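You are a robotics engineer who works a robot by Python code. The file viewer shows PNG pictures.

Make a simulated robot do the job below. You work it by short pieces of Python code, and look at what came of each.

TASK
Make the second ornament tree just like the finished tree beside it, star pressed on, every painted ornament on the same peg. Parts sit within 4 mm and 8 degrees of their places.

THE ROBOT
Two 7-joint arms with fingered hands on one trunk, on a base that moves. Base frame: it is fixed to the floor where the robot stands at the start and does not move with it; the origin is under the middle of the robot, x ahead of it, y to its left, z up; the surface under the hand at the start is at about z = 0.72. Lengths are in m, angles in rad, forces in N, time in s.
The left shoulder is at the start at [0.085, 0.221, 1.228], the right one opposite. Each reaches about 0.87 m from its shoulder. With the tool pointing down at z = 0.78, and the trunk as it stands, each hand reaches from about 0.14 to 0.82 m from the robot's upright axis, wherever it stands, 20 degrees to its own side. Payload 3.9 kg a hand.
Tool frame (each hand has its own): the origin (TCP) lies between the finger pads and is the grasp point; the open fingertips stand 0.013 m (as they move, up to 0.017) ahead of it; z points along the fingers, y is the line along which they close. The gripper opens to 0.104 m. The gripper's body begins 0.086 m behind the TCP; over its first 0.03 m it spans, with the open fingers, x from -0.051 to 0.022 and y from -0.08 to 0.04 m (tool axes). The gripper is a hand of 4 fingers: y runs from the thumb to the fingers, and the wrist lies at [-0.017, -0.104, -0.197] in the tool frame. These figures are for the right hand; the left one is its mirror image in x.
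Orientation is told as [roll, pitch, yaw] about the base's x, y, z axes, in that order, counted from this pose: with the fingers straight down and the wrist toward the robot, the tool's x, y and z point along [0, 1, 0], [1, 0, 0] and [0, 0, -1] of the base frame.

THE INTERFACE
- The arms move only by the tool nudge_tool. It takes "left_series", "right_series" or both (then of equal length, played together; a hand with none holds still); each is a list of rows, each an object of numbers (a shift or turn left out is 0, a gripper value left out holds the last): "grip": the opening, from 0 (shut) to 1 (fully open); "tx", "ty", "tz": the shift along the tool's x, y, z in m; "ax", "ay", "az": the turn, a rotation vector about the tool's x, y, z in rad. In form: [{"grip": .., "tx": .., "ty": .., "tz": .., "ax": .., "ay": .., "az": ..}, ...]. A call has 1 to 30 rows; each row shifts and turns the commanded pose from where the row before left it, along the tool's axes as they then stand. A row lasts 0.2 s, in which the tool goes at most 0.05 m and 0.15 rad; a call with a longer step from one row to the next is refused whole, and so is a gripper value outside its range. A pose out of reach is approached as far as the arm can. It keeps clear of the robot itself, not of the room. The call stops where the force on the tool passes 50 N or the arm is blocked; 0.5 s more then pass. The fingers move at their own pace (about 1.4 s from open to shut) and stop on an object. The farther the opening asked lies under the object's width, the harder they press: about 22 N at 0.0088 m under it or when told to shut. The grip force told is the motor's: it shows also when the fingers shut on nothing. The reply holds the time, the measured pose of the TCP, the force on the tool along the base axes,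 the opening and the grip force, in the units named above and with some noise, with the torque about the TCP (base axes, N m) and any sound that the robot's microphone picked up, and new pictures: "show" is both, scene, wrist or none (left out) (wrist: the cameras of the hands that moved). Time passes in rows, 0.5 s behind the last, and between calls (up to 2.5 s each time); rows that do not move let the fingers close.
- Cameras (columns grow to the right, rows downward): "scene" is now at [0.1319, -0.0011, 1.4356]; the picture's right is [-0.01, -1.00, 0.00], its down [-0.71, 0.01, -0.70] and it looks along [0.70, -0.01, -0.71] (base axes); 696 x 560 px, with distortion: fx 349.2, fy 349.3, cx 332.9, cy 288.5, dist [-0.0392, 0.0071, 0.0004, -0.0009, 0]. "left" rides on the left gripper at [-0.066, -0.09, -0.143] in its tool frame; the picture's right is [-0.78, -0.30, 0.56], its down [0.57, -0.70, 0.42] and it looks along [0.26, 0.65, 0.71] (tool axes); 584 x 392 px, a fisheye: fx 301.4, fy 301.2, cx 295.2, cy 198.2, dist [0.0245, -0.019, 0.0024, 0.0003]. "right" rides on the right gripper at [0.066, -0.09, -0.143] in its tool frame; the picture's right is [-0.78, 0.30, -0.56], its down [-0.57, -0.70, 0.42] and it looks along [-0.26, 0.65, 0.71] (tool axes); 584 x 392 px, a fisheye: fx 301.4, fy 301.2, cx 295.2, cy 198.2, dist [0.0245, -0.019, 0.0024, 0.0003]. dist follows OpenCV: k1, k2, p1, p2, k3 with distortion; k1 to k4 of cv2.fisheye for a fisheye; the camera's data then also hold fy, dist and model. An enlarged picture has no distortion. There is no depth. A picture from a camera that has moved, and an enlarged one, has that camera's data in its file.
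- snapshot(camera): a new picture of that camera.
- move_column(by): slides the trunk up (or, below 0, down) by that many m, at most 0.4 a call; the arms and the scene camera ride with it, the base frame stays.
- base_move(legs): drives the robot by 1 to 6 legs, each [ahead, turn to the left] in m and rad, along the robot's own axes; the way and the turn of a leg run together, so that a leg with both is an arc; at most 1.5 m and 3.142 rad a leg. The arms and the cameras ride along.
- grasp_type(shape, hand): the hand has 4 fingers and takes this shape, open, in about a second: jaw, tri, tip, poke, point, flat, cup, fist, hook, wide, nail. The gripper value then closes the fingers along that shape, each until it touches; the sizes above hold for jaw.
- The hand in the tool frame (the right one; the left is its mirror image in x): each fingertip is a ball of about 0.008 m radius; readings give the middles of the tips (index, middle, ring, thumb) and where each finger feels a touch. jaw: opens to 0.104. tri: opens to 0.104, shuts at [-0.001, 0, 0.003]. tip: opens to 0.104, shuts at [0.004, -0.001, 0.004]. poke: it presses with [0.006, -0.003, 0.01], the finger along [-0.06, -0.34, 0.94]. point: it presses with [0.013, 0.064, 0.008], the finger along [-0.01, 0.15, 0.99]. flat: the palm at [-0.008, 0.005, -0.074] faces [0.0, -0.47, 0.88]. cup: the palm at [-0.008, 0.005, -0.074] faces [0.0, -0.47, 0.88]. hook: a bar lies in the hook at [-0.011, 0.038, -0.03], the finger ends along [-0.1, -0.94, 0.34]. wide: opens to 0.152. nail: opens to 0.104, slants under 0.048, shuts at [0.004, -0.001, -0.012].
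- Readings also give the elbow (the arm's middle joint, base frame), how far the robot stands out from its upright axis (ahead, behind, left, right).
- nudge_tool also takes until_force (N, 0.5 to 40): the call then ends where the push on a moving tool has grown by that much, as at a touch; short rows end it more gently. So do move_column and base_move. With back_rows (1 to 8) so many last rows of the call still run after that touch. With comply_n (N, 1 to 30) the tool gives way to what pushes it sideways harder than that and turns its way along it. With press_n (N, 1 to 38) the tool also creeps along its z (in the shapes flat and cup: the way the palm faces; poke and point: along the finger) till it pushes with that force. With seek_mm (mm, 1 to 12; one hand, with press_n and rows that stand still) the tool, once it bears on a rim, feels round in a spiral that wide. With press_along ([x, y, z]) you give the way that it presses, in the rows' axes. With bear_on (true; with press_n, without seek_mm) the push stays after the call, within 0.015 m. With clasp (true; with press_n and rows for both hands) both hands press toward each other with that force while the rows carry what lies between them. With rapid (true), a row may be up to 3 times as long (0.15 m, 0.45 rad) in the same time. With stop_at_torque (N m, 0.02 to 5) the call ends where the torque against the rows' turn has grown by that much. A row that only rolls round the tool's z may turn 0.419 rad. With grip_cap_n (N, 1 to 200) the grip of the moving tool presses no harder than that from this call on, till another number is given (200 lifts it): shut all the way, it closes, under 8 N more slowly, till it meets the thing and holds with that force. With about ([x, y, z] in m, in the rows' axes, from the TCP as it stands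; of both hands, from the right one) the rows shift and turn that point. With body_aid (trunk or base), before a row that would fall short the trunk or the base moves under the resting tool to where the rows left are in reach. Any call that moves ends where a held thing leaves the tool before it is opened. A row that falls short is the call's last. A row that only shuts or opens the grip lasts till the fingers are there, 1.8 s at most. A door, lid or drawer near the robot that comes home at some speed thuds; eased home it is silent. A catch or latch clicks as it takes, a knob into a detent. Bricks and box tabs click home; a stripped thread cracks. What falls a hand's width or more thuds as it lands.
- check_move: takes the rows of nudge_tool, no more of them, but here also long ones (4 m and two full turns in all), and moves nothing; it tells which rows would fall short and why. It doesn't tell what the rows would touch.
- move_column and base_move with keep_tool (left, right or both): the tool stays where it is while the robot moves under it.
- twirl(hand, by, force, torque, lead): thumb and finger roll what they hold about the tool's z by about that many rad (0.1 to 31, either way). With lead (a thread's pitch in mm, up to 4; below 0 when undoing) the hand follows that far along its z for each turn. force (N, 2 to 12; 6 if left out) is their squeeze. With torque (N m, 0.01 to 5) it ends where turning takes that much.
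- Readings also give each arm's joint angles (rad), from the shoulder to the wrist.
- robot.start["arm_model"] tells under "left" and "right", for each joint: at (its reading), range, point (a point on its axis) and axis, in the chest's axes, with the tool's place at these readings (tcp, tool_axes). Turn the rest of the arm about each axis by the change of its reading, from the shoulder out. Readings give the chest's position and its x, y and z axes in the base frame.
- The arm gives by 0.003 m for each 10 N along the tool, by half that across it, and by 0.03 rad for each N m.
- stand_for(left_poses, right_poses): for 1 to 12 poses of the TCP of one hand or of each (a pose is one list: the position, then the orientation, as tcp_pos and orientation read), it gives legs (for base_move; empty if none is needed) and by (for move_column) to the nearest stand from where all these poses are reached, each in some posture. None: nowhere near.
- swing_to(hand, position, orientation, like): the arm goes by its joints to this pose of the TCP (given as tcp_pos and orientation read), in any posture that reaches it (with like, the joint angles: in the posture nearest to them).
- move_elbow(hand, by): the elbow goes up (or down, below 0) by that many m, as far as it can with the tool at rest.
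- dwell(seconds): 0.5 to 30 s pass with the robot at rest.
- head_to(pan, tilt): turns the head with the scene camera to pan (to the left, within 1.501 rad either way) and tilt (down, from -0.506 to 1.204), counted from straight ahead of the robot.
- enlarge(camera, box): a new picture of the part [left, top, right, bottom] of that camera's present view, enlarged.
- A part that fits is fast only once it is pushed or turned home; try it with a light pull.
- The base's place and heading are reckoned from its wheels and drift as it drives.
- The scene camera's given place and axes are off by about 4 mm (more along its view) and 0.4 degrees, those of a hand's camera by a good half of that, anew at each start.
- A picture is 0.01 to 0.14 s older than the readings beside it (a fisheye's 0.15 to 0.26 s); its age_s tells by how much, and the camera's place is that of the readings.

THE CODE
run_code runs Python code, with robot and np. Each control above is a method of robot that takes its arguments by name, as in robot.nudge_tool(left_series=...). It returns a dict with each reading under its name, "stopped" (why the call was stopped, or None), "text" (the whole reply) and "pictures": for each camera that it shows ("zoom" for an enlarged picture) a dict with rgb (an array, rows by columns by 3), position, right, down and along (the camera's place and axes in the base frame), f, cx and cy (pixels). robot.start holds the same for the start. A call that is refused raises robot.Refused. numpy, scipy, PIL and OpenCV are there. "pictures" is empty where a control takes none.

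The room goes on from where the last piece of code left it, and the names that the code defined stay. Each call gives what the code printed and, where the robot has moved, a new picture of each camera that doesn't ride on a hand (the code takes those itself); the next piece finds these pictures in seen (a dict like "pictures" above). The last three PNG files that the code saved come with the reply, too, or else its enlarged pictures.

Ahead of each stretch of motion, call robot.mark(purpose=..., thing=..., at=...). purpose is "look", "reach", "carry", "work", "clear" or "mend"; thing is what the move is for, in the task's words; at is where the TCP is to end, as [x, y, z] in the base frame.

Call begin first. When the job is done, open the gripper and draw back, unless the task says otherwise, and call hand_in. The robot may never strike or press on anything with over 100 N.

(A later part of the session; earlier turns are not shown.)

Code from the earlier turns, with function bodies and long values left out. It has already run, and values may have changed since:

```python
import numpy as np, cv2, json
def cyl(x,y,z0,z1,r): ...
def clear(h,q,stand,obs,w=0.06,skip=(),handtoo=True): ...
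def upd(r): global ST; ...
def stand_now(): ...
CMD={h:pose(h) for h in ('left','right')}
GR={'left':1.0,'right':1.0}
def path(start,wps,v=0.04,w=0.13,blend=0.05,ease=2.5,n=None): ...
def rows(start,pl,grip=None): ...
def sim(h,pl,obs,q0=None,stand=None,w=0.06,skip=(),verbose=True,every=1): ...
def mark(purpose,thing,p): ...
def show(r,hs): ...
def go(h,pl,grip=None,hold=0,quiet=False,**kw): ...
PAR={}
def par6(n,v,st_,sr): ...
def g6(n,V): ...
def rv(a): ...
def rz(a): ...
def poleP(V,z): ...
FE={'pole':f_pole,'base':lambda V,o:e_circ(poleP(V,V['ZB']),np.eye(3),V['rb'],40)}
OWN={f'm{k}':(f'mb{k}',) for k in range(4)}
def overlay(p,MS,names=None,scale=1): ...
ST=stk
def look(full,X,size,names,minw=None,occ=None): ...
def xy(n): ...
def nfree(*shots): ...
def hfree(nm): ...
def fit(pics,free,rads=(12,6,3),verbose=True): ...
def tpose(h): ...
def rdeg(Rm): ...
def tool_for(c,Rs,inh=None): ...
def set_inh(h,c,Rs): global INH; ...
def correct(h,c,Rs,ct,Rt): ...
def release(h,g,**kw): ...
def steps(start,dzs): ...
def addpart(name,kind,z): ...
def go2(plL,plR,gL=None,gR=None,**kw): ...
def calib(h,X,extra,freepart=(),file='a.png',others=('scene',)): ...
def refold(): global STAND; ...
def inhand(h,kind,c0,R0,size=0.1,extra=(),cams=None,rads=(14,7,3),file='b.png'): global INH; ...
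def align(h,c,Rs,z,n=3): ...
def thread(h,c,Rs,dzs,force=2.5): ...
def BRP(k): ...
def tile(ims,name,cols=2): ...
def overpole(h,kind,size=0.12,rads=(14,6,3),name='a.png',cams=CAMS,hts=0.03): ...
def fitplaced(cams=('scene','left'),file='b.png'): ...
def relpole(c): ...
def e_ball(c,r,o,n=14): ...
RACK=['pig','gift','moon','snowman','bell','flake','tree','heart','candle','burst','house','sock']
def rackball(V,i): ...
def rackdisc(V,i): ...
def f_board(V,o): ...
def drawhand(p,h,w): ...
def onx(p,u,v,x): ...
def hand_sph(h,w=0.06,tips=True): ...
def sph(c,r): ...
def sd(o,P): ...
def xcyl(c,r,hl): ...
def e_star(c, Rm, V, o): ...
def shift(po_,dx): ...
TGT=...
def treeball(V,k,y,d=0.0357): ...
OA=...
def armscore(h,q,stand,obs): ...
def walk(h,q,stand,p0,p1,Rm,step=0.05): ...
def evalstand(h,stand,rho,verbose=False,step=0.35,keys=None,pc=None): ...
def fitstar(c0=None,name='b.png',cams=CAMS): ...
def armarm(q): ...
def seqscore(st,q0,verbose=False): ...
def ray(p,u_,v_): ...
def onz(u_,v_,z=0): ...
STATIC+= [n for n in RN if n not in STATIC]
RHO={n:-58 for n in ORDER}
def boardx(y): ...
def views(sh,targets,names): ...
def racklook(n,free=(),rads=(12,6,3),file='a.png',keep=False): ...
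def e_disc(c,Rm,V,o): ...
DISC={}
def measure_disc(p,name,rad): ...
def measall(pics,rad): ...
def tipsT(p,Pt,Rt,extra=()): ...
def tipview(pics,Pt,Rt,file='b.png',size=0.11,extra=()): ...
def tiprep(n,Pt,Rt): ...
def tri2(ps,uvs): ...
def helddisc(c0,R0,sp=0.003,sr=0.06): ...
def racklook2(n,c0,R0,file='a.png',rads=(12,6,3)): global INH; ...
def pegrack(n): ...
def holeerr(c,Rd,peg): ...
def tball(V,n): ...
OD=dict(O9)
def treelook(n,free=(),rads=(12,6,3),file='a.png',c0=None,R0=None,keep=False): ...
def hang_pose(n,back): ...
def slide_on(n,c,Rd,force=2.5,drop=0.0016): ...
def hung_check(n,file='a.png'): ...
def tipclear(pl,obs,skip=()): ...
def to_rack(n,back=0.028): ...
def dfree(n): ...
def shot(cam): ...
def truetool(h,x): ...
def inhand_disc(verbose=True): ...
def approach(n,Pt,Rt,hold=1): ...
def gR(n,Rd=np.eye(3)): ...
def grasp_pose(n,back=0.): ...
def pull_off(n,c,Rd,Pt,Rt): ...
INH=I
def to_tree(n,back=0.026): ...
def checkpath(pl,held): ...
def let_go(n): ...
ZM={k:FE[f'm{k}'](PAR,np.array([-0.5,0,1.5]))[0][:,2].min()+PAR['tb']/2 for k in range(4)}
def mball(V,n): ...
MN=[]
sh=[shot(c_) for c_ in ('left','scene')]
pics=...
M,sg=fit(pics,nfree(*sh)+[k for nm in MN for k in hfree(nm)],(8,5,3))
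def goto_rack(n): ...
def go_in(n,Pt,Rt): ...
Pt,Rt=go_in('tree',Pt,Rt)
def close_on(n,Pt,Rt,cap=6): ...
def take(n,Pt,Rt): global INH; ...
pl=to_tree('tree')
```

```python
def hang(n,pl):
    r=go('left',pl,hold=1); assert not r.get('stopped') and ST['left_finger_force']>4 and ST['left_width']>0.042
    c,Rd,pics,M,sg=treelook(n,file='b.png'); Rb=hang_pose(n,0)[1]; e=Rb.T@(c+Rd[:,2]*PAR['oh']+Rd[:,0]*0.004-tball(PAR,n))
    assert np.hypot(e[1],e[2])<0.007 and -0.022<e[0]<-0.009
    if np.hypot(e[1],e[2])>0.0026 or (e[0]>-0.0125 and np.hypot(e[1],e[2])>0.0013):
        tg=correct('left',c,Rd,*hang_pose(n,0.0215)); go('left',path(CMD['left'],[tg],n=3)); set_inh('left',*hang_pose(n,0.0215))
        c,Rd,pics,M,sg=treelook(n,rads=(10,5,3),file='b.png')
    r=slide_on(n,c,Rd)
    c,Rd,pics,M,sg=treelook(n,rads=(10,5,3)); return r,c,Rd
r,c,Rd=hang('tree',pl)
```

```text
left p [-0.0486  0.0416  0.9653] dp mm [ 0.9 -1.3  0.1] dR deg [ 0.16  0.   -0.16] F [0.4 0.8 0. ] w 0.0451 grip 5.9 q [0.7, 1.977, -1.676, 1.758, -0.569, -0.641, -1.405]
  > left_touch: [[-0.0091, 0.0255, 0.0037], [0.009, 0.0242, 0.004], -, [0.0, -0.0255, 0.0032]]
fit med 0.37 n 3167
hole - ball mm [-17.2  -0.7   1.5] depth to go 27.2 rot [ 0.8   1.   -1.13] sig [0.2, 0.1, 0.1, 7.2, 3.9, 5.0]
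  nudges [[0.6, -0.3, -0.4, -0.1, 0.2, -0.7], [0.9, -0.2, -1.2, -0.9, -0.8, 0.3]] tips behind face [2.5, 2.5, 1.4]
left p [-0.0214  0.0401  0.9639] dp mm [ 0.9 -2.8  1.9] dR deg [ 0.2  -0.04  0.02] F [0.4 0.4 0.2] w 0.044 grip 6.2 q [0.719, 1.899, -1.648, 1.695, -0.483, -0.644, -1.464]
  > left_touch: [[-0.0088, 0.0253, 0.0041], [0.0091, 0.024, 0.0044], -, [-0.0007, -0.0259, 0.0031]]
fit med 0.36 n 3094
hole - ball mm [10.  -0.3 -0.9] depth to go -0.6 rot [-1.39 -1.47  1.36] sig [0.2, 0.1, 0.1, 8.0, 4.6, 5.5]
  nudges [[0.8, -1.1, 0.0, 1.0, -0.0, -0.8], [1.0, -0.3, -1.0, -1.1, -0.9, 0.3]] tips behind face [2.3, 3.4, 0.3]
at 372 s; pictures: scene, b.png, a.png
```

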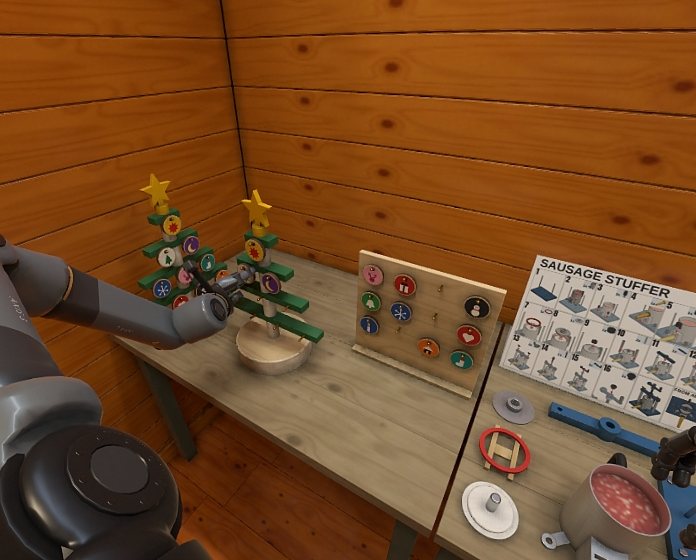

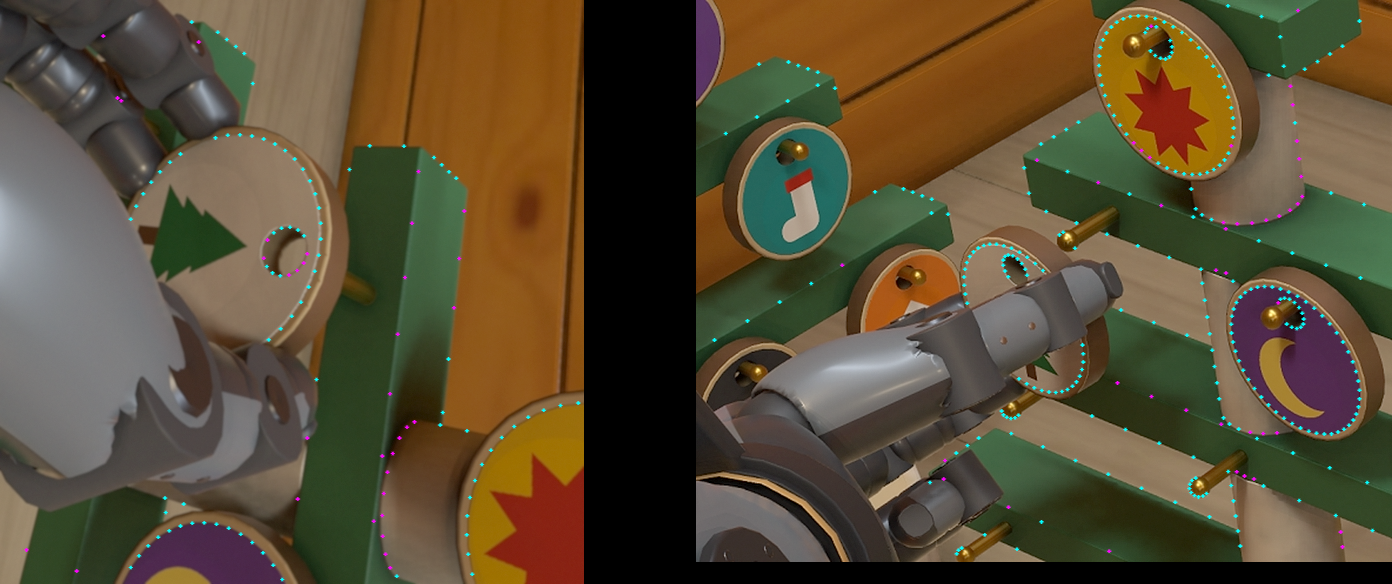

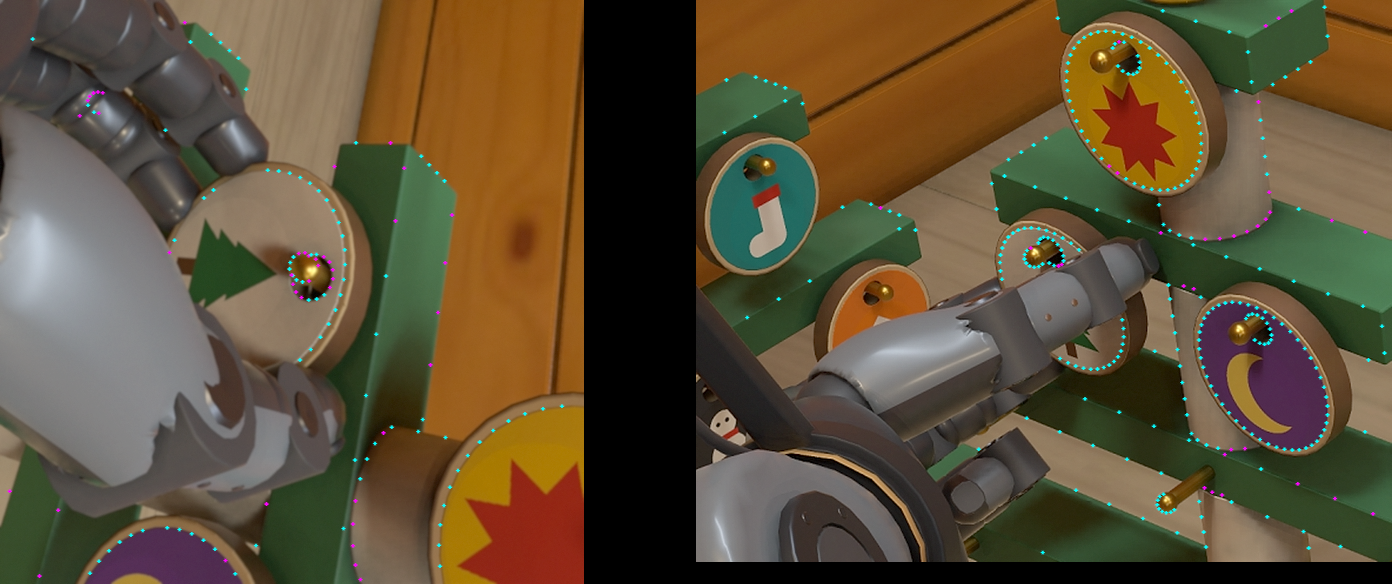

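```python
let_go('tree')
sh=[shot(c_) for c_ in ('scene','right')]
NB=[look(x,(-0.07,-0.58,0.73),0.3,[]) for x in sh]; tile([p['rgb'] for p in NB],'b.png')
```

```text
left p [-0.0214  0.0403  0.9636] dp mm [ 0.8 -2.6  1.6] dR deg [ 0.31 -0.04 -0.04] F [ 0.3 -0.2  0.2] w 0.062 grip 0.1 q [0.717, 1.899, -1.648, 1.693, -0.483, -0.644, -1.463]
  > left_mean force: [0.01, -0.17, -0.13]
  > right_mean force: [-0.1, -0.03, 0.22]
fit med 0.34 n 3054
hole - ball mm [10.8 -0.3 -2.1] depth to go -1.4 rot [ 3.98 -1.26 -3.14] sig [0.2, 0.1, 0.1, 7.7, 3.9, 4.8]
  nudges [[1.0, -1.1, 0.7, 0.9, 1.0, -1.0], [1.2, -0.3, -0.9, -1.2, -1.1, 0.4]] tips behind face [0.3, 1.3, 3.6]
  HUNG tree gap to branch 3.8  side 1.1  below peg 18.7 rot [ 3.98 -1.26 -3.11]
at 373 s; pictures: scene, a.png, b.png
```

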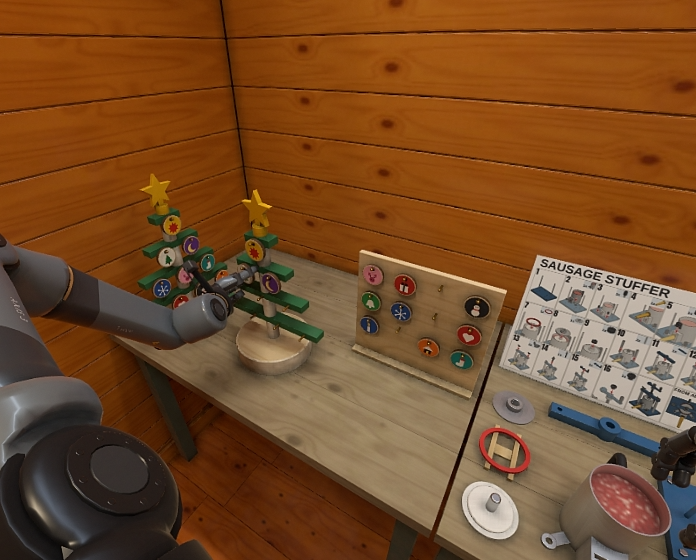

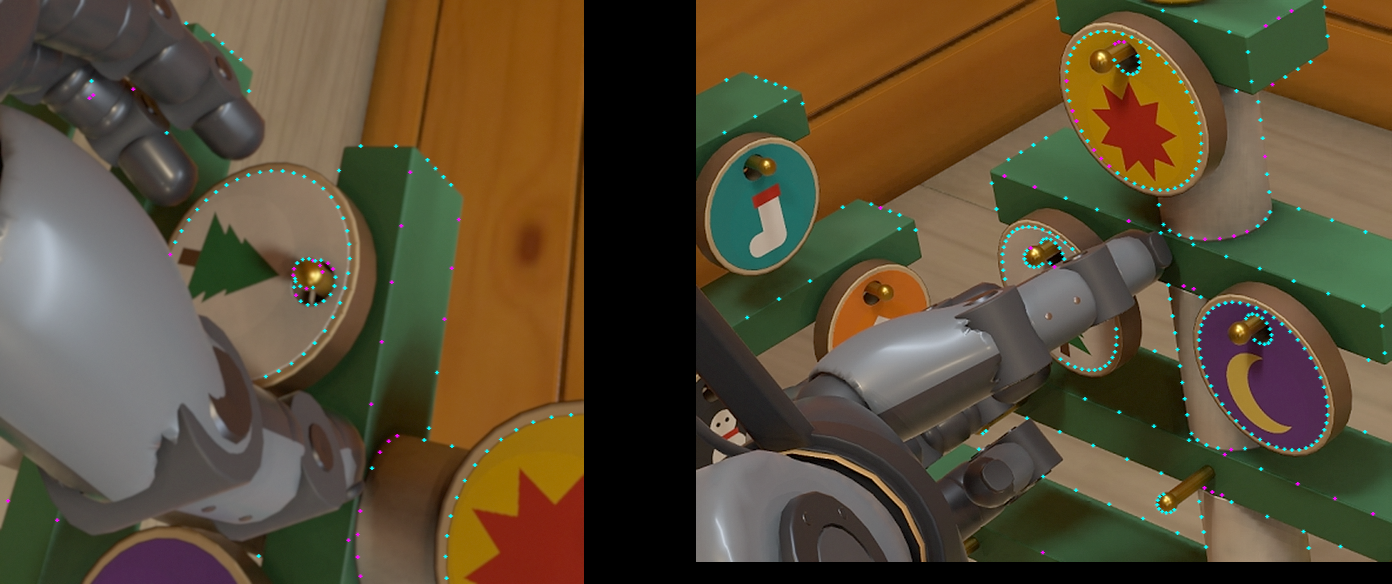

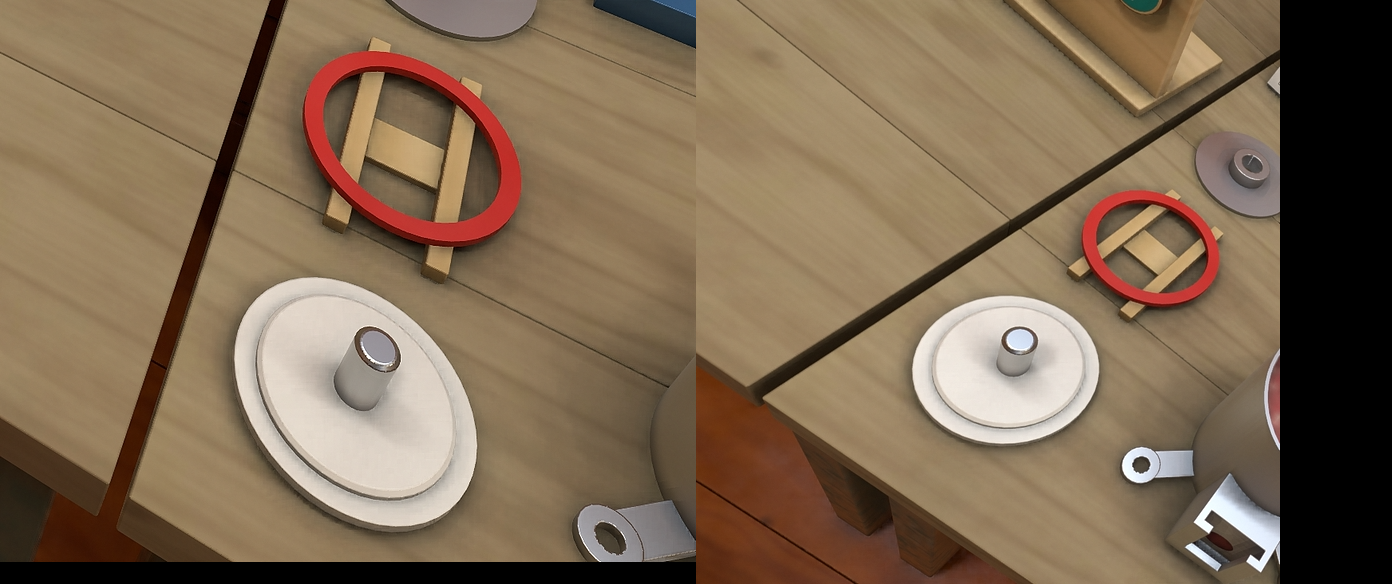

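```python
Xk,e=tri2(NB,[(378,348),(1018-696,340)]); print(Xk,e)
Xr,e=tri2(NB,[(412,146),(1152-696,247)]); print(Xr,e)
OD['knob']=cyl(Xk[0],Xk[1],0.72,Xk[2]+0.003,0.012); OD['plate']=cyl(Xk[0],Xk[1],0.72,0.74,0.056); OD['ring']=cyl(Xr[0],Xr[1],0.72,0.742,0.06)
for k in ('knob','plate','ring'): OA[k]=OD[k]
pl=to_rack('sock'); g=grasp_pose('sock'); q=sim('left',pl[3:],OD,w=0.062,verbose=2,every=2)
q=sim('left',path(pl[-1][:2],[g],n=3),{k:OD[k] for k in ('knob','plate','ring','table','pot','rackfoot')},q0=q,w=0.062,verbose=2); print(armarm(q), clear('left',q,stand_now(),{k:OD[k] for k in ('knob','plate','ring','table','pot')},handtoo=False))
```

```text
[-0.1217 -0.5944  0.7727] [np.float64(1.49), np.float64(1.49)]
[ 0.0049 -0.5956  0.739 ] [np.float64(1.31), np.float64(1.31)]
0 [-0.0801  0.0042  0.9526] [ 0.66  2.   -1.7   1.93 -0.54 -0.81 -1.43] (0.051, 'b1', 36) 0.0
2 [-0.0765 -0.0645  0.9329] [ 0.67  1.89 -1.69  2.05 -0.42 -1.02 -1.6 ] (0.048, 'b1', 30) 0.0
4 [-0.0726 -0.1332  0.9131] [ 0.69  1.72 -1.68  2.11 -0.35 -1.24 -1.73] (0.044, 'b1', 30) 0.0
6 [-0.0687 -0.2019  0.8934] [ 0.71  1.51 -1.68  2.12 -0.29 -1.44 -1.82] (0.045, 'b0', 33) 0.0
8 [-0.0607 -0.2702  0.8739] [ 0.74  1.28 -1.67  2.05 -0.24 -1.61 -1.89] (0.079, 'b0', 30) 0.0
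10 [-0.0407 -0.3363  0.8556] [ 0.78  1.04 -1.65  1.91 -0.18 -1.7  -1.95] (0.07, 'table', 35) 0.0
12 [-0.0047 -0.3959  0.8399] [ 0.84  0.81 -1.63  1.69 -0.11 -1.7  -1.99] (0.055, 'table', 35) 0.0
14 [ 0.0414 -0.4484  0.8266] [ 0.9   0.59 -1.62  1.4  -0.04 -1.62 -2.02] (0.041, 'table', 35) 0.0
16 [ 0.0804 -0.4583  0.8248] [ 0.95  0.5  -1.62  1.21  0.   -1.52 -2.04] (0.034, 'knob', 20) 0.0
rows 18 worst (0.032, 'knob', 20, 17) limit margin 0.29 err 0.0000 self 0.162 q [ 0.95  0.49 -1.62  1.18  0.01 -1.51 -2.04]
0 [ 0.0911 -0.4588  0.8248] [ 0.96  0.48 -1.62  1.16  0.01 -1.49 -2.05] (0.031, 'knob', 20) 0.0
1 [ 0.1079 -0.4588  0.8248] [ 0.98  0.45 -1.62  1.07  0.03 -1.44 -2.06] (0.028, 'knob', 20) 0.0
2 [ 0.1135 -0.4588  0.8248] [ 0.98  0.44 -1.62  1.04  0.03 -1.42 -2.06] (0.028, 'knob', 20) 0.0
rows 3 worst (0.028, 'knob', 20, 1) limit margin 0.52 err 0.0000 self 0.157 q [ 0.98  0.44 -1.62  1.04  0.03 -1.42 -2.06]
0.1826723829583262 (0.028, 'knob', 20)
at 373 s; pictures: none, as the robot has not moved
```

```python
Pt,Rt=goto_rack('sock'); Pt,Rt=go_in('sock',Pt,Rt)
```

```text
rows 18 worst (0.032, 'knob', 20, 17) limit margin 0.29 err 0.0000 self 0.162 q [ 0.95  0.49 -1.62  1.18  0.01 -1.51 -2.04]
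  tips [-0.0139, -0.0009, 0.0235, 0.0345, 0.0328, 0.0309, 0.0294, 0.0275, 0.0321, 0.0374, 0.0546, 0.0793, 0.1068, 0.098, 0.0898, 0.0824, 0.0747, 0.0531, 0.0364, 0.0243, 0.0196]
left p [ 0.086  -0.46    0.8264] dp mm [ 0.6 -1.2  1.6] dR deg [ 0.2  -0.   -0.18] F [-0.4 -0.   0.1] w 0.062 grip 0.1 q [0.991, 0.496, -1.677, 1.194, 0.054, -1.508, -2.012]
fit med 0.29 n 2610
   [('left', [0.5, -0.1, 0.4, 0.7, 0.7, 1.2]), ('scene', [0.5, -0.4, -0.6, -1.3, -0.3, 0.3]), ('right', [1.1, -0.3, -0.1, 0.4, 1.0, 0.8])]
true - cmd [ 0.1 -0.4 -0.1] [ 0.18  0.03 -0.12] true - read [-0.5  0.8 -1.6]
   index behind face -25.9  radial gap 6.1  to board 37.1
   middle behind face -25.9  radial gap 6.3  to board 37.1
   thumb behind face -26.8  radial gap 6.2  to board 38.2
left p [ 0.1128 -0.4598  0.8246] dp mm [-0.6 -0.9 -0.2] dR deg [ 0.2  -0.   -0.18] F [-0.5 -0.   0.2] w 0.062 grip 0.1 q [1.012, 0.443, -1.679, 1.058, 0.079, -1.422, -2.032]
fit med 0.31 n 2560
   [('left', [1.5, -0.3, 1.2, -1.8, -0.2, 1.0]), ('scene', [0.5, -0.3, -0.7, -1.2, -0.3, 0.4]), ('right', [1.3, -0.2, -0.0, 0.2, 0.7, 1.1])]
true - cmd [ 0.4 -0.1  0.1] [ 0.18 -0.02 -0.13] true - read [1.1 0.8 0.3]
   index behind face 2.5  radial gap 6.4  to board 8.7
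   middle behind face 2.6  radial gap 6.5  to board 8.7
   thumb behind face 1.7  radial gap 6.0  to board 9.9
at 380 s; pictures: scene, a.png, b.png
```

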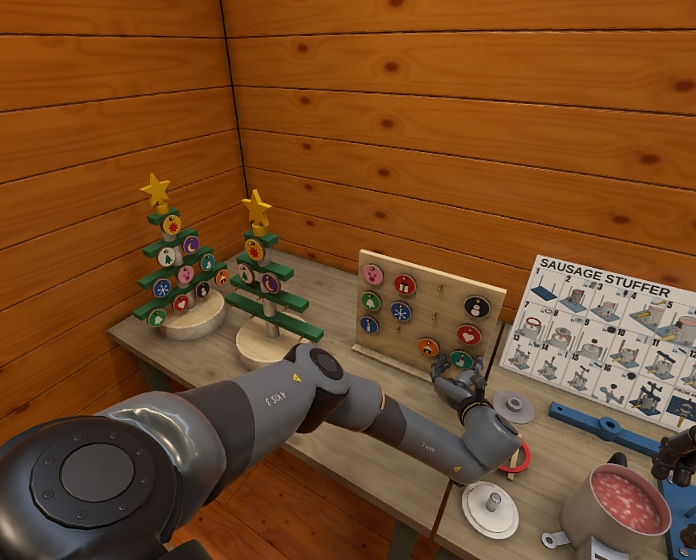

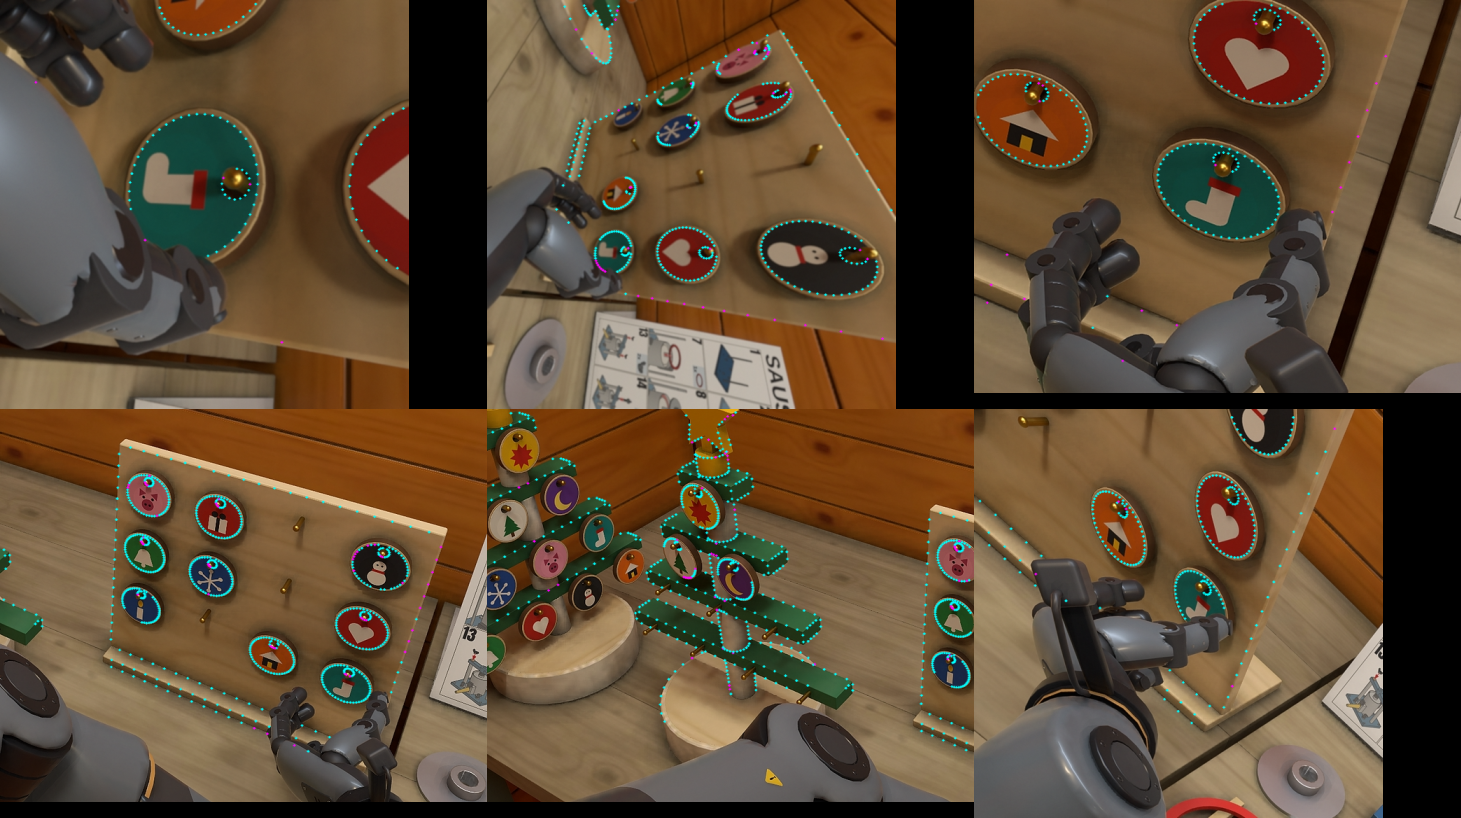

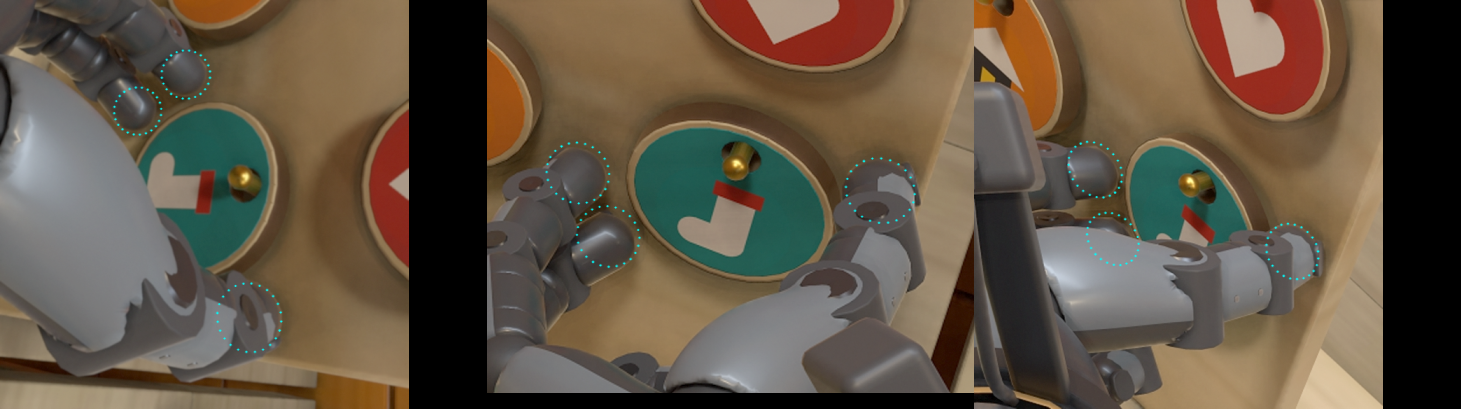

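```python
r,tb=take('sock',Pt,Rt)
def to_tree(n,back=0.026):
    S0=CMD['left']; tp=tool_for(*hang_pose(n,back))
    wps=[(S0[0]+[-0.05,0.004,0.002],S0[1],0.04),(np.array([-0.068,min(-0.225,S0[0][1]*0.7),0.6*S0[0][2]+0.4*tp[0][2]]),S0[1],0.1),(tp[0]+[-0.036,-0.02,0],tp[1],0.035),tp]
    return path(S0,wps,v=0.036,ease=3.5)
pl=to_tree('sock'); checkpath(pl,True)
```

```text
off by [-0.4  0.1 -0. ]
left p [ 0.1128 -0.4599  0.8247] dp mm [-1.1 -0.9 -0.2] dR deg [ 0.02  0.02 -0.04] F [0.2 0.8 1.2] w 0.0452 grip 6.3 q [1.012, 0.443, -1.679, 1.059, 0.079, -1.422, -2.032]
  > left_mean force: [0.18, 0.04, 0.14]
  > left_touch: [[-0.0068, 0.0238, 0.0037], [0.0092, 0.0226, 0.0036], -, [-0.0002, -0.0273, 0.0035]]
  > right_mean force: [0.1, -0.05, -0.12]
fit med 0.32 n 2618
disc moved mm [-0.2 -0.4  0.5] rot [ 0.74  0.67 -1.19] sig [0.2, 0.1, 0.2, 6.1, 4.5, 6.2]
true - cmd [0.3 0.2 0.1] [ 0.03 -0.01 -0.01]
  tips behind face [1.8, 2.9, 2.5]
hole err [ 4.  -0.7 -1.9]
left p [ 0.0897 -0.4581  0.8256] dp mm [-2.   0.1 -1.3] dR deg [-0.19 -0.02 -0.11] F [-0.2 -0.   0.5] w 0.0448 grip 6.0 q [1.0, 0.49, -1.688, 1.175, 0.065, -1.491, -2.009]
  > left_touch: [[-0.0078, 0.0233, 0.0039], [0.0089, 0.0221, 0.0042], -, [-0.0004, -0.0273, 0.0031]]
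  in hand mm [-0.5 -3.  -0.9] tips behind face [3.4, 4.4, 4.8]
rows 17 worst (0.021, 'b0', 36, 16) limit margin 0.29 err 0.0000 self 0.165 q [ 0.78  1.68 -1.82  1.89 -0.39 -1.11 -1.64]
  tips [0.0244, 0.0363, 0.0573, 0.0741, 0.0868, 0.0917, 0.097, 0.1026, 0.0943, 0.0665, 0.0455, 0.036, 0.04, 0.041, 0.0231, 0.0097, 0.0053]
  disc [0.0289, 0.0401, 0.0613, 0.0766, 0.0941, 0.0991, 0.1044, 0.11, 0.107, 0.0782, 0.0533, 0.0419, 0.0412, 0.0401, 0.026, 0.0126, 0.0082]
   every row is in reach
at 383 s; pictures: scene, a.png, b.png
```

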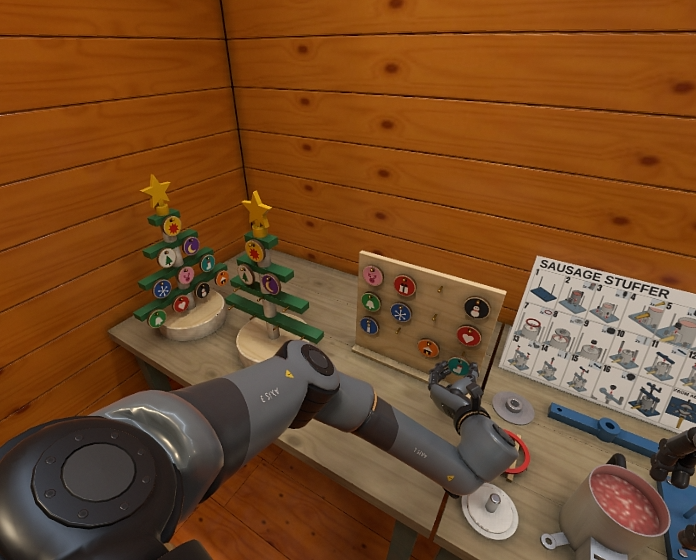

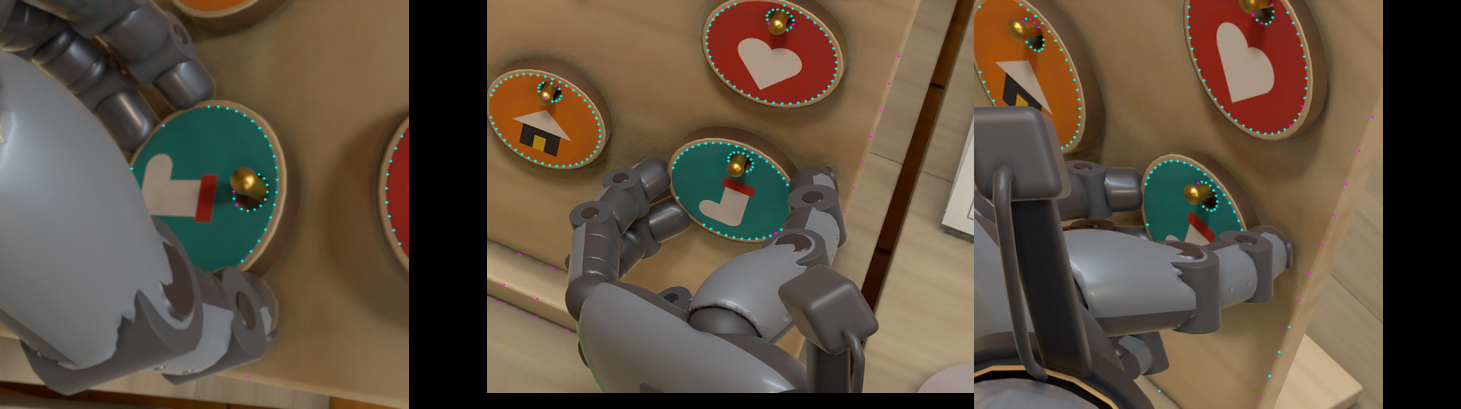

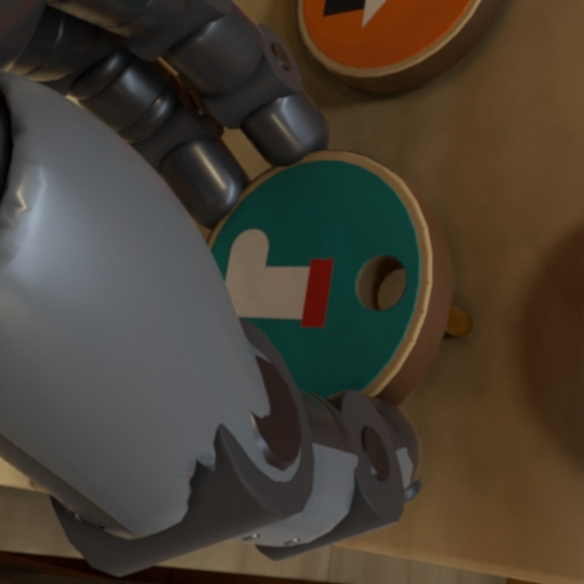

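```python
r,c,Rd=hang('sock',pl)
```

```text
left p [-0.0523 -0.076   0.8889] dp mm [-2.9 -2.6 -2.6] dR deg [-0.13  0.2   0.17] F [-0.4 -1.2 -0.3] w 0.0448 grip 6.2 q [0.747, 1.693, -1.78, 1.911, -0.382, -1.117, -1.649]
  > left_touch: [[-0.0069, 0.0231, 0.0039], [0.0096, 0.0233, 0.0042], -, [-0.0002, -0.0284, 0.0032]]
fit med 0.37 n 3125
hole - ball mm [-18.8  -1.1  -1.9] depth to go 28.5 rot [-0.28 -0.36  0.69] sig [0.2, 0.2, 0.2, 7.4, 7.3, 8.3]
  nudges [[1.4, 0.7, 1.5, 1.5, 1.4, 1.1], [0.9, 0.2, -0.8, -0.6, -0.7, 0.2]] tips behind face [2.1, 3.0, 2.7]
left p [-0.024  -0.0736  0.8902] dp mm [-3.1 -1.2 -1.6] dR deg [-0.47 -0.16  0.29] F [-0.4  0.4 -0.3] w 0.0448 grip 5.5 q [0.826, 1.644, -1.819, 1.831, -0.344, -1.068, -1.667]
  > left_touch: [[-0.0073, 0.0226, 0.0038], [0.0085, 0.0229, 0.0033], -, [-0.0007, -0.0281, 0.0032]]
fit med 0.37 n 3046
hole - ball mm [9.4 0.6 0. ] depth to go 0.2 rot [-1.25 -0.53 -0.11] sig [0.3, 0.2, 0.2, 7.6, 8.2, 8.8]
  nudges [[1.4, -0.9, 0.5, 2.2, 0.3, 1.3], [0.8, 0.0, -0.9, -0.8, -0.5, 0.4]] tips behind face [2.7, 3.5, 3.9]
at 389 s; pictures: scene, b.png, a.png
```

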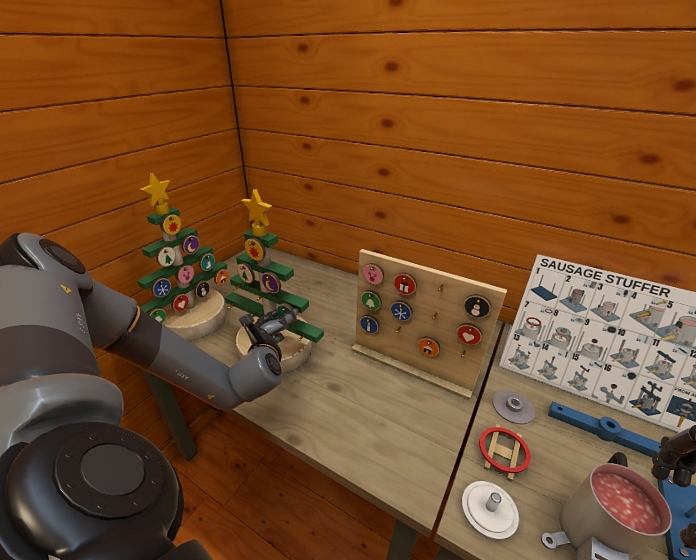

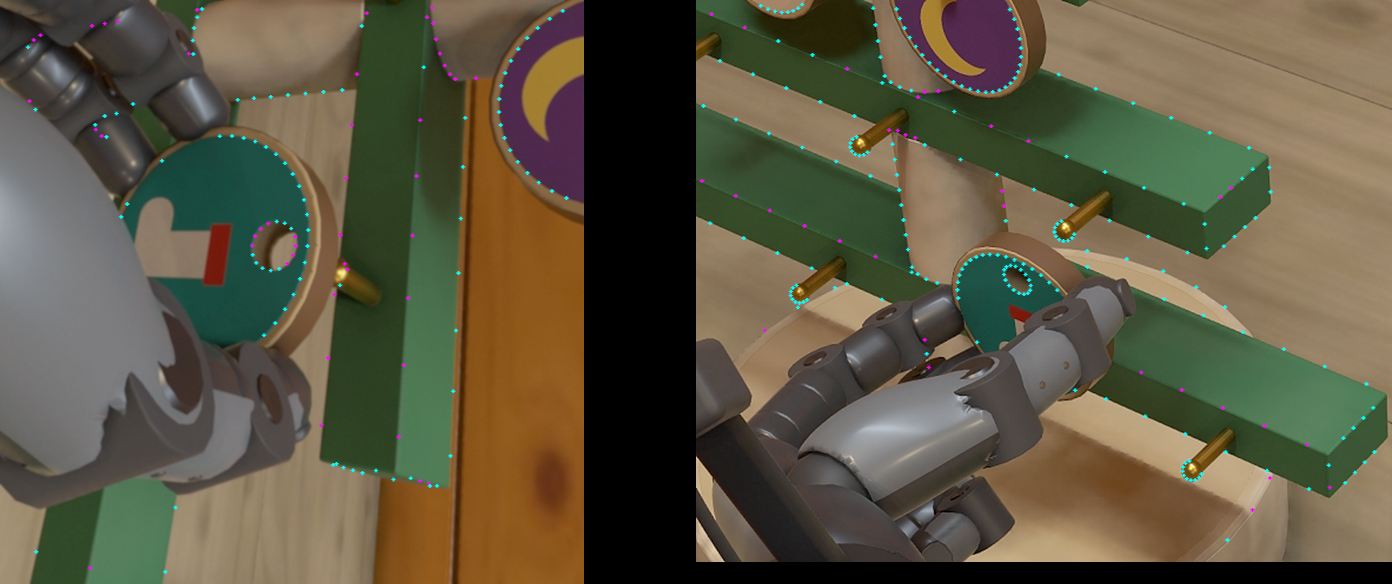

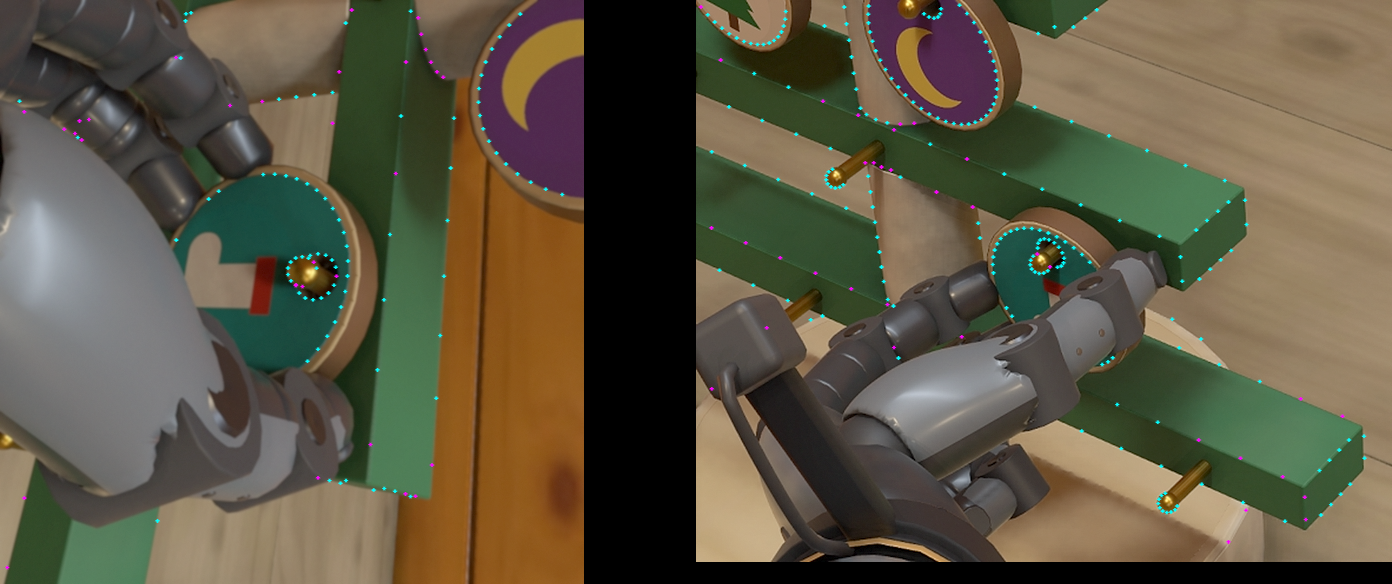

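```python
def let_go(n,c,Rd):
    Rb=hang_pose(n,0)[1]; e=Rb.T@(c+Rd[:,2]*PAR['oh']+Rd[:,0]*0.004-tball(PAR,n)); togo=(Rb.T@(hang_pose(n,0)[0]-c))[0]
    assert 0.006<e[0]<0.0135 and np.hypot(e[1],e[2])<0.003
    d=np.array([togo if abs(togo)>0.0012 else 0,-e[1],-0.002-e[2]]); rs=[]
    if np.linalg.norm(d)>0.0011:
        tg=(CMD['left'][0]+d,CMD['left'][1],1); rs=rows(CMD['left'],[tg])+[{'tx':0.}]; CMD['left']=tg[:2]
    mark('clear',n+' ornament',CMD['left'][0]-[0.04,0,0])
    r=upd(robot.nudge_tool(left_series=rs+[{'grip':0.585}])); GR['left']=0.585; show(r,['left']); hung_check(n,file='c.png')
let_go('sock',c,Rd)
def to_rack(n,back=0.028):
    S0=CMD['left']; pre=grasp_pose(n,back)
    wps=[(S0[0]+[-0.06,-0.006,0],S0[1],0.042),(np.array([-0.062,min(-0.215,pre[0][1]*0.7),0.25*S0[0][2]+0.75*pre[0][2]]),pre[1],0.09),(pre[0]+[-0.045,0.003,0],pre[1],0.04),pre]
    return path(S0,wps,v=0.036,ease=3.5)
pl=to_rack('pig'); sim('left',pl[3:],OD,w=0.062,verbose=2,every=1); print([tipclear([x],OD)[0] for x in pl])
```

```text
left p [-0.0238 -0.0741  0.887 ] dp mm [-3.  -1.1 -2.8] dR deg [-0.47 -0.16  0.29] F [0.7 0.6 0.3] w 0.0603 grip 0.1 q [0.822, 1.639, -1.819, 1.827, -0.346, -1.072, -1.663]
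  > left_mean force: [-0.22, 0.13, 0.07]
  > right_mean force: [0.17, 0.11, -0.14]
fit med 0.38 n 3034
hole - ball mm [10.   0.1 -2.6] depth to go -0.4 rot [-1.66 -0.53  0.2 ] sig [0.2, 0.2, 0.2, 7.7, 6.4, 7.2]
  nudges [[0.7, -0.1, 0.6, 0.8, -0.5, 1.1], [0.6, -0.1, -0.9, -0.9, -0.5, 0.2]] tips behind face [2.5, 2.9, 2.6]
  HUNG sock gap to branch 4.8  side -0.4  below peg 19.2 rot [-1.66 -0.54  0.06]
0 [-0.0763 -0.1083  0.9036] [ 0.8   1.73 -1.84  2.06 -0.39 -1.22 -1.69] (0.048, 'b0', 36) 0.0
1 [-0.0725 -0.1394  0.9183] [ 0.83  1.71 -1.82  2.13 -0.33 -1.29 -1.77] (0.044, 'b1', 30) 0.0
2 [-0.0664 -0.1701  0.9331] [ 0.87  1.68 -1.8   2.19 -0.26 -1.36 -1.84] (0.04, 'b1', 30) 0.0
3 [-0.0523 -0.1978  0.948 ] [ 0.91  1.63 -1.77  2.22 -0.19 -1.42 -1.91] (0.047, 'b1', 30) 0.0
4 [-0.0259 -0.2155  0.9606] [ 0.97  1.57 -1.73  2.18 -0.11 -1.44 -1.97] (0.058, 'b1', 30) 0.0
5 [ 0.0076 -0.2193  0.9683] [ 1.01  1.51 -1.7   2.09 -0.04 -1.4  -2.01] (0.059, 'b1', 32) 0.0
6 [ 0.0417 -0.2215  0.9739] [ 1.05  1.45 -1.68  1.99  0.01 -1.35 -2.05] (0.062, 'b1', 32) 0.0
7 [ 0.0663 -0.2231  0.9753] [ 1.07  1.4  -1.66  1.9   0.04 -1.32 -2.08] (0.045, 'k4', 36) 0.0
8 [ 0.0812 -0.2241  0.9753] [ 1.08  1.37 -1.66  1.85  0.06 -1.29 -2.09] (0.031, 'k4', 36) 0.0
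9 [ 0.0861 -0.2244  0.9753] [ 1.08  1.35 -1.66  1.83  0.06 -1.29 -2.1 ] (0.027, 'k4', 36) 0.0
rows 10 worst (0.027, 'k4', 36, 9) limit margin 0.30 err 0.0000 self 0.226 q [ 1.08  1.35 -1.66  1.83  0.06 -1.29 -2.1 ]
[-0.0132, -0.003, 0.021, 0.0323, 0.0276, 0.0289, 0.0466, 0.0654, 0.0723, 0.0563, 0.036, 0.0244, 0.0199]
at 391 s; pictures: scene, c.png
```

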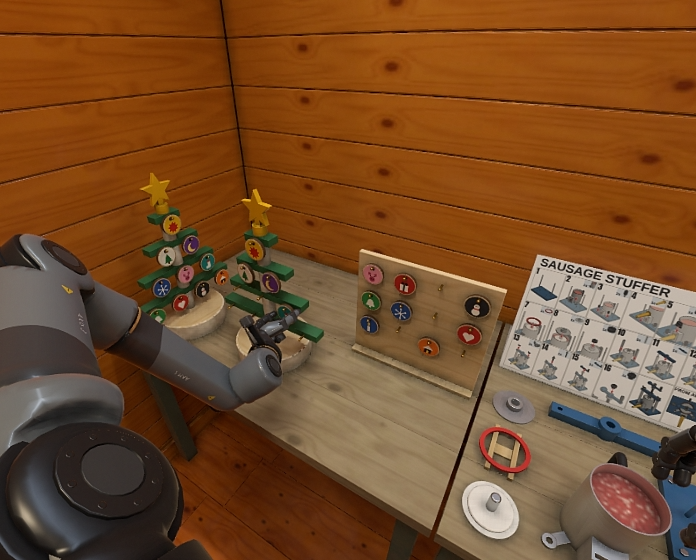

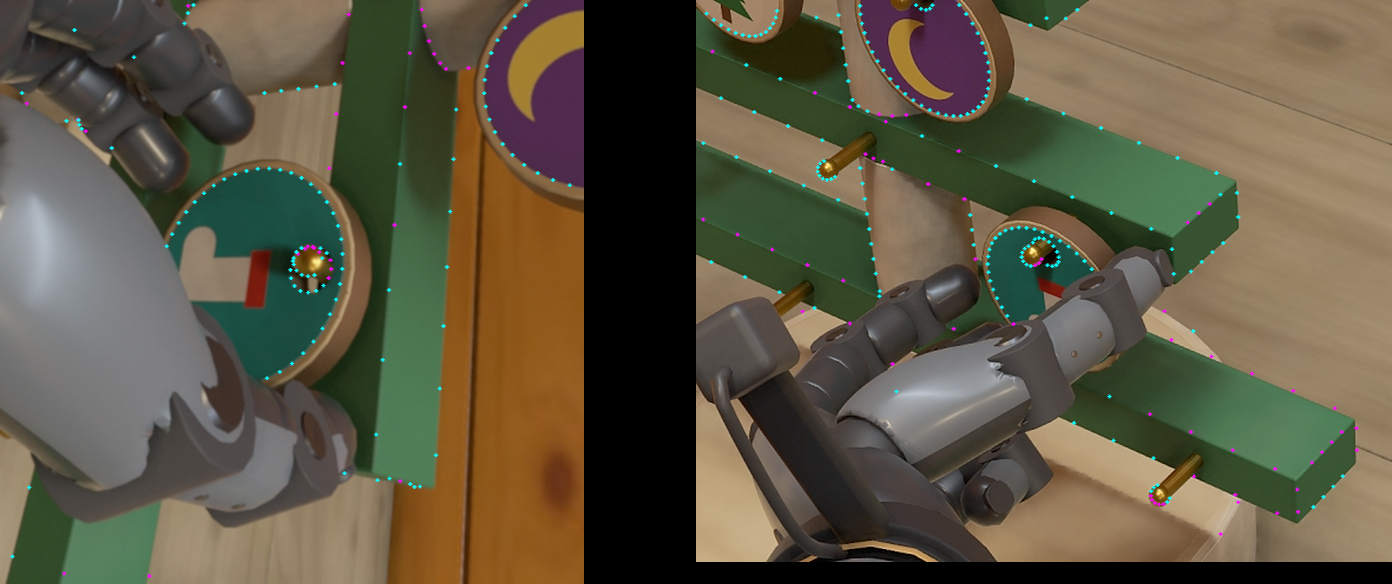

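```python
RHO.update(pig=-63,flake=-62); GAP=0.0046
Pt,Rt=goto_rack('pig'); Pt,Rt=go_in('pig',Pt,Rt)
```

```text
rows 10 worst (0.03, 'k4', 36, 9) limit margin 0.32 err 0.0000 self 0.226 q [ 1.08  1.33 -1.67  1.81  0.03 -1.33 -2.15]
  tips [-0.0132, -0.003, 0.021, 0.0322, 0.0276, 0.0289, 0.047, 0.066, 0.0732, 0.057, 0.0371, 0.0244, 0.0199]
left p [ 0.0832 -0.2246  0.9741] dp mm [-2.9 -0.2 -1.2] dR deg [-0.16  0.19  0.32] F [ 0.8 -0.2  0.4] w 0.0604 grip 0.0 q [1.038, 1.328, -1.628, 1.808, 0.017, -1.34, -2.152]
fit med 0.37 n 1860
   [('left', [0.2, -0.0, 0.9, 0.2, -0.2, -0.7]), ('scene', [0.1, -0.3, -0.9, -1.1, 0.2, 0.1]), ('right', [1.2, -0.0, -0.2, 0.4, 0.8, 1.2])]
true - cmd [-1.6  0.8 -0.9] [-0.19  0.15  0.32] true - read [1.3 1.  0.4]
   index behind face -27.4  radial gap 7.8  to board 39.3
   middle behind face -27.2  radial gap 8.9  to board 39.0
   thumb behind face -28.3  radial gap 3.1  to board 39.9
left p [ 0.1135 -0.226   0.9753] dp mm [-0.6 -1.4 -0.5] dR deg [ 0.12 -0.32 -0.11] F [ 0.9  0.6 -1.2] w 0.0604 grip 0.1 q [1.059, 1.264, -1.62, 1.689, 0.03, -1.285, -2.178]
fit med 0.34 n 1695
   [('left', [-0.1, 0.1, 1.9, -1.1, 0.3, 0.2]), ('scene', [0.2, -0.4, -0.9, -1.2, -0.1, 0.1]), ('right', [1.1, -0.1, -0.2, 0.3, 0.8, 1.2])]
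true - cmd [ 0.3 -0.3 -0.7] [ 0.1  -0.3  -0.11] true - read [ 0.9  1.1 -0.2]
   index behind face 2.7  radial gap 6.3  to board 9.1
   middle behind face 3.0  radial gap 7.4  to board 8.6
   thumb behind face 1.4  radial gap 4.6  to board 10.4
at 396 s; pictures: scene, a.png, b.png
```

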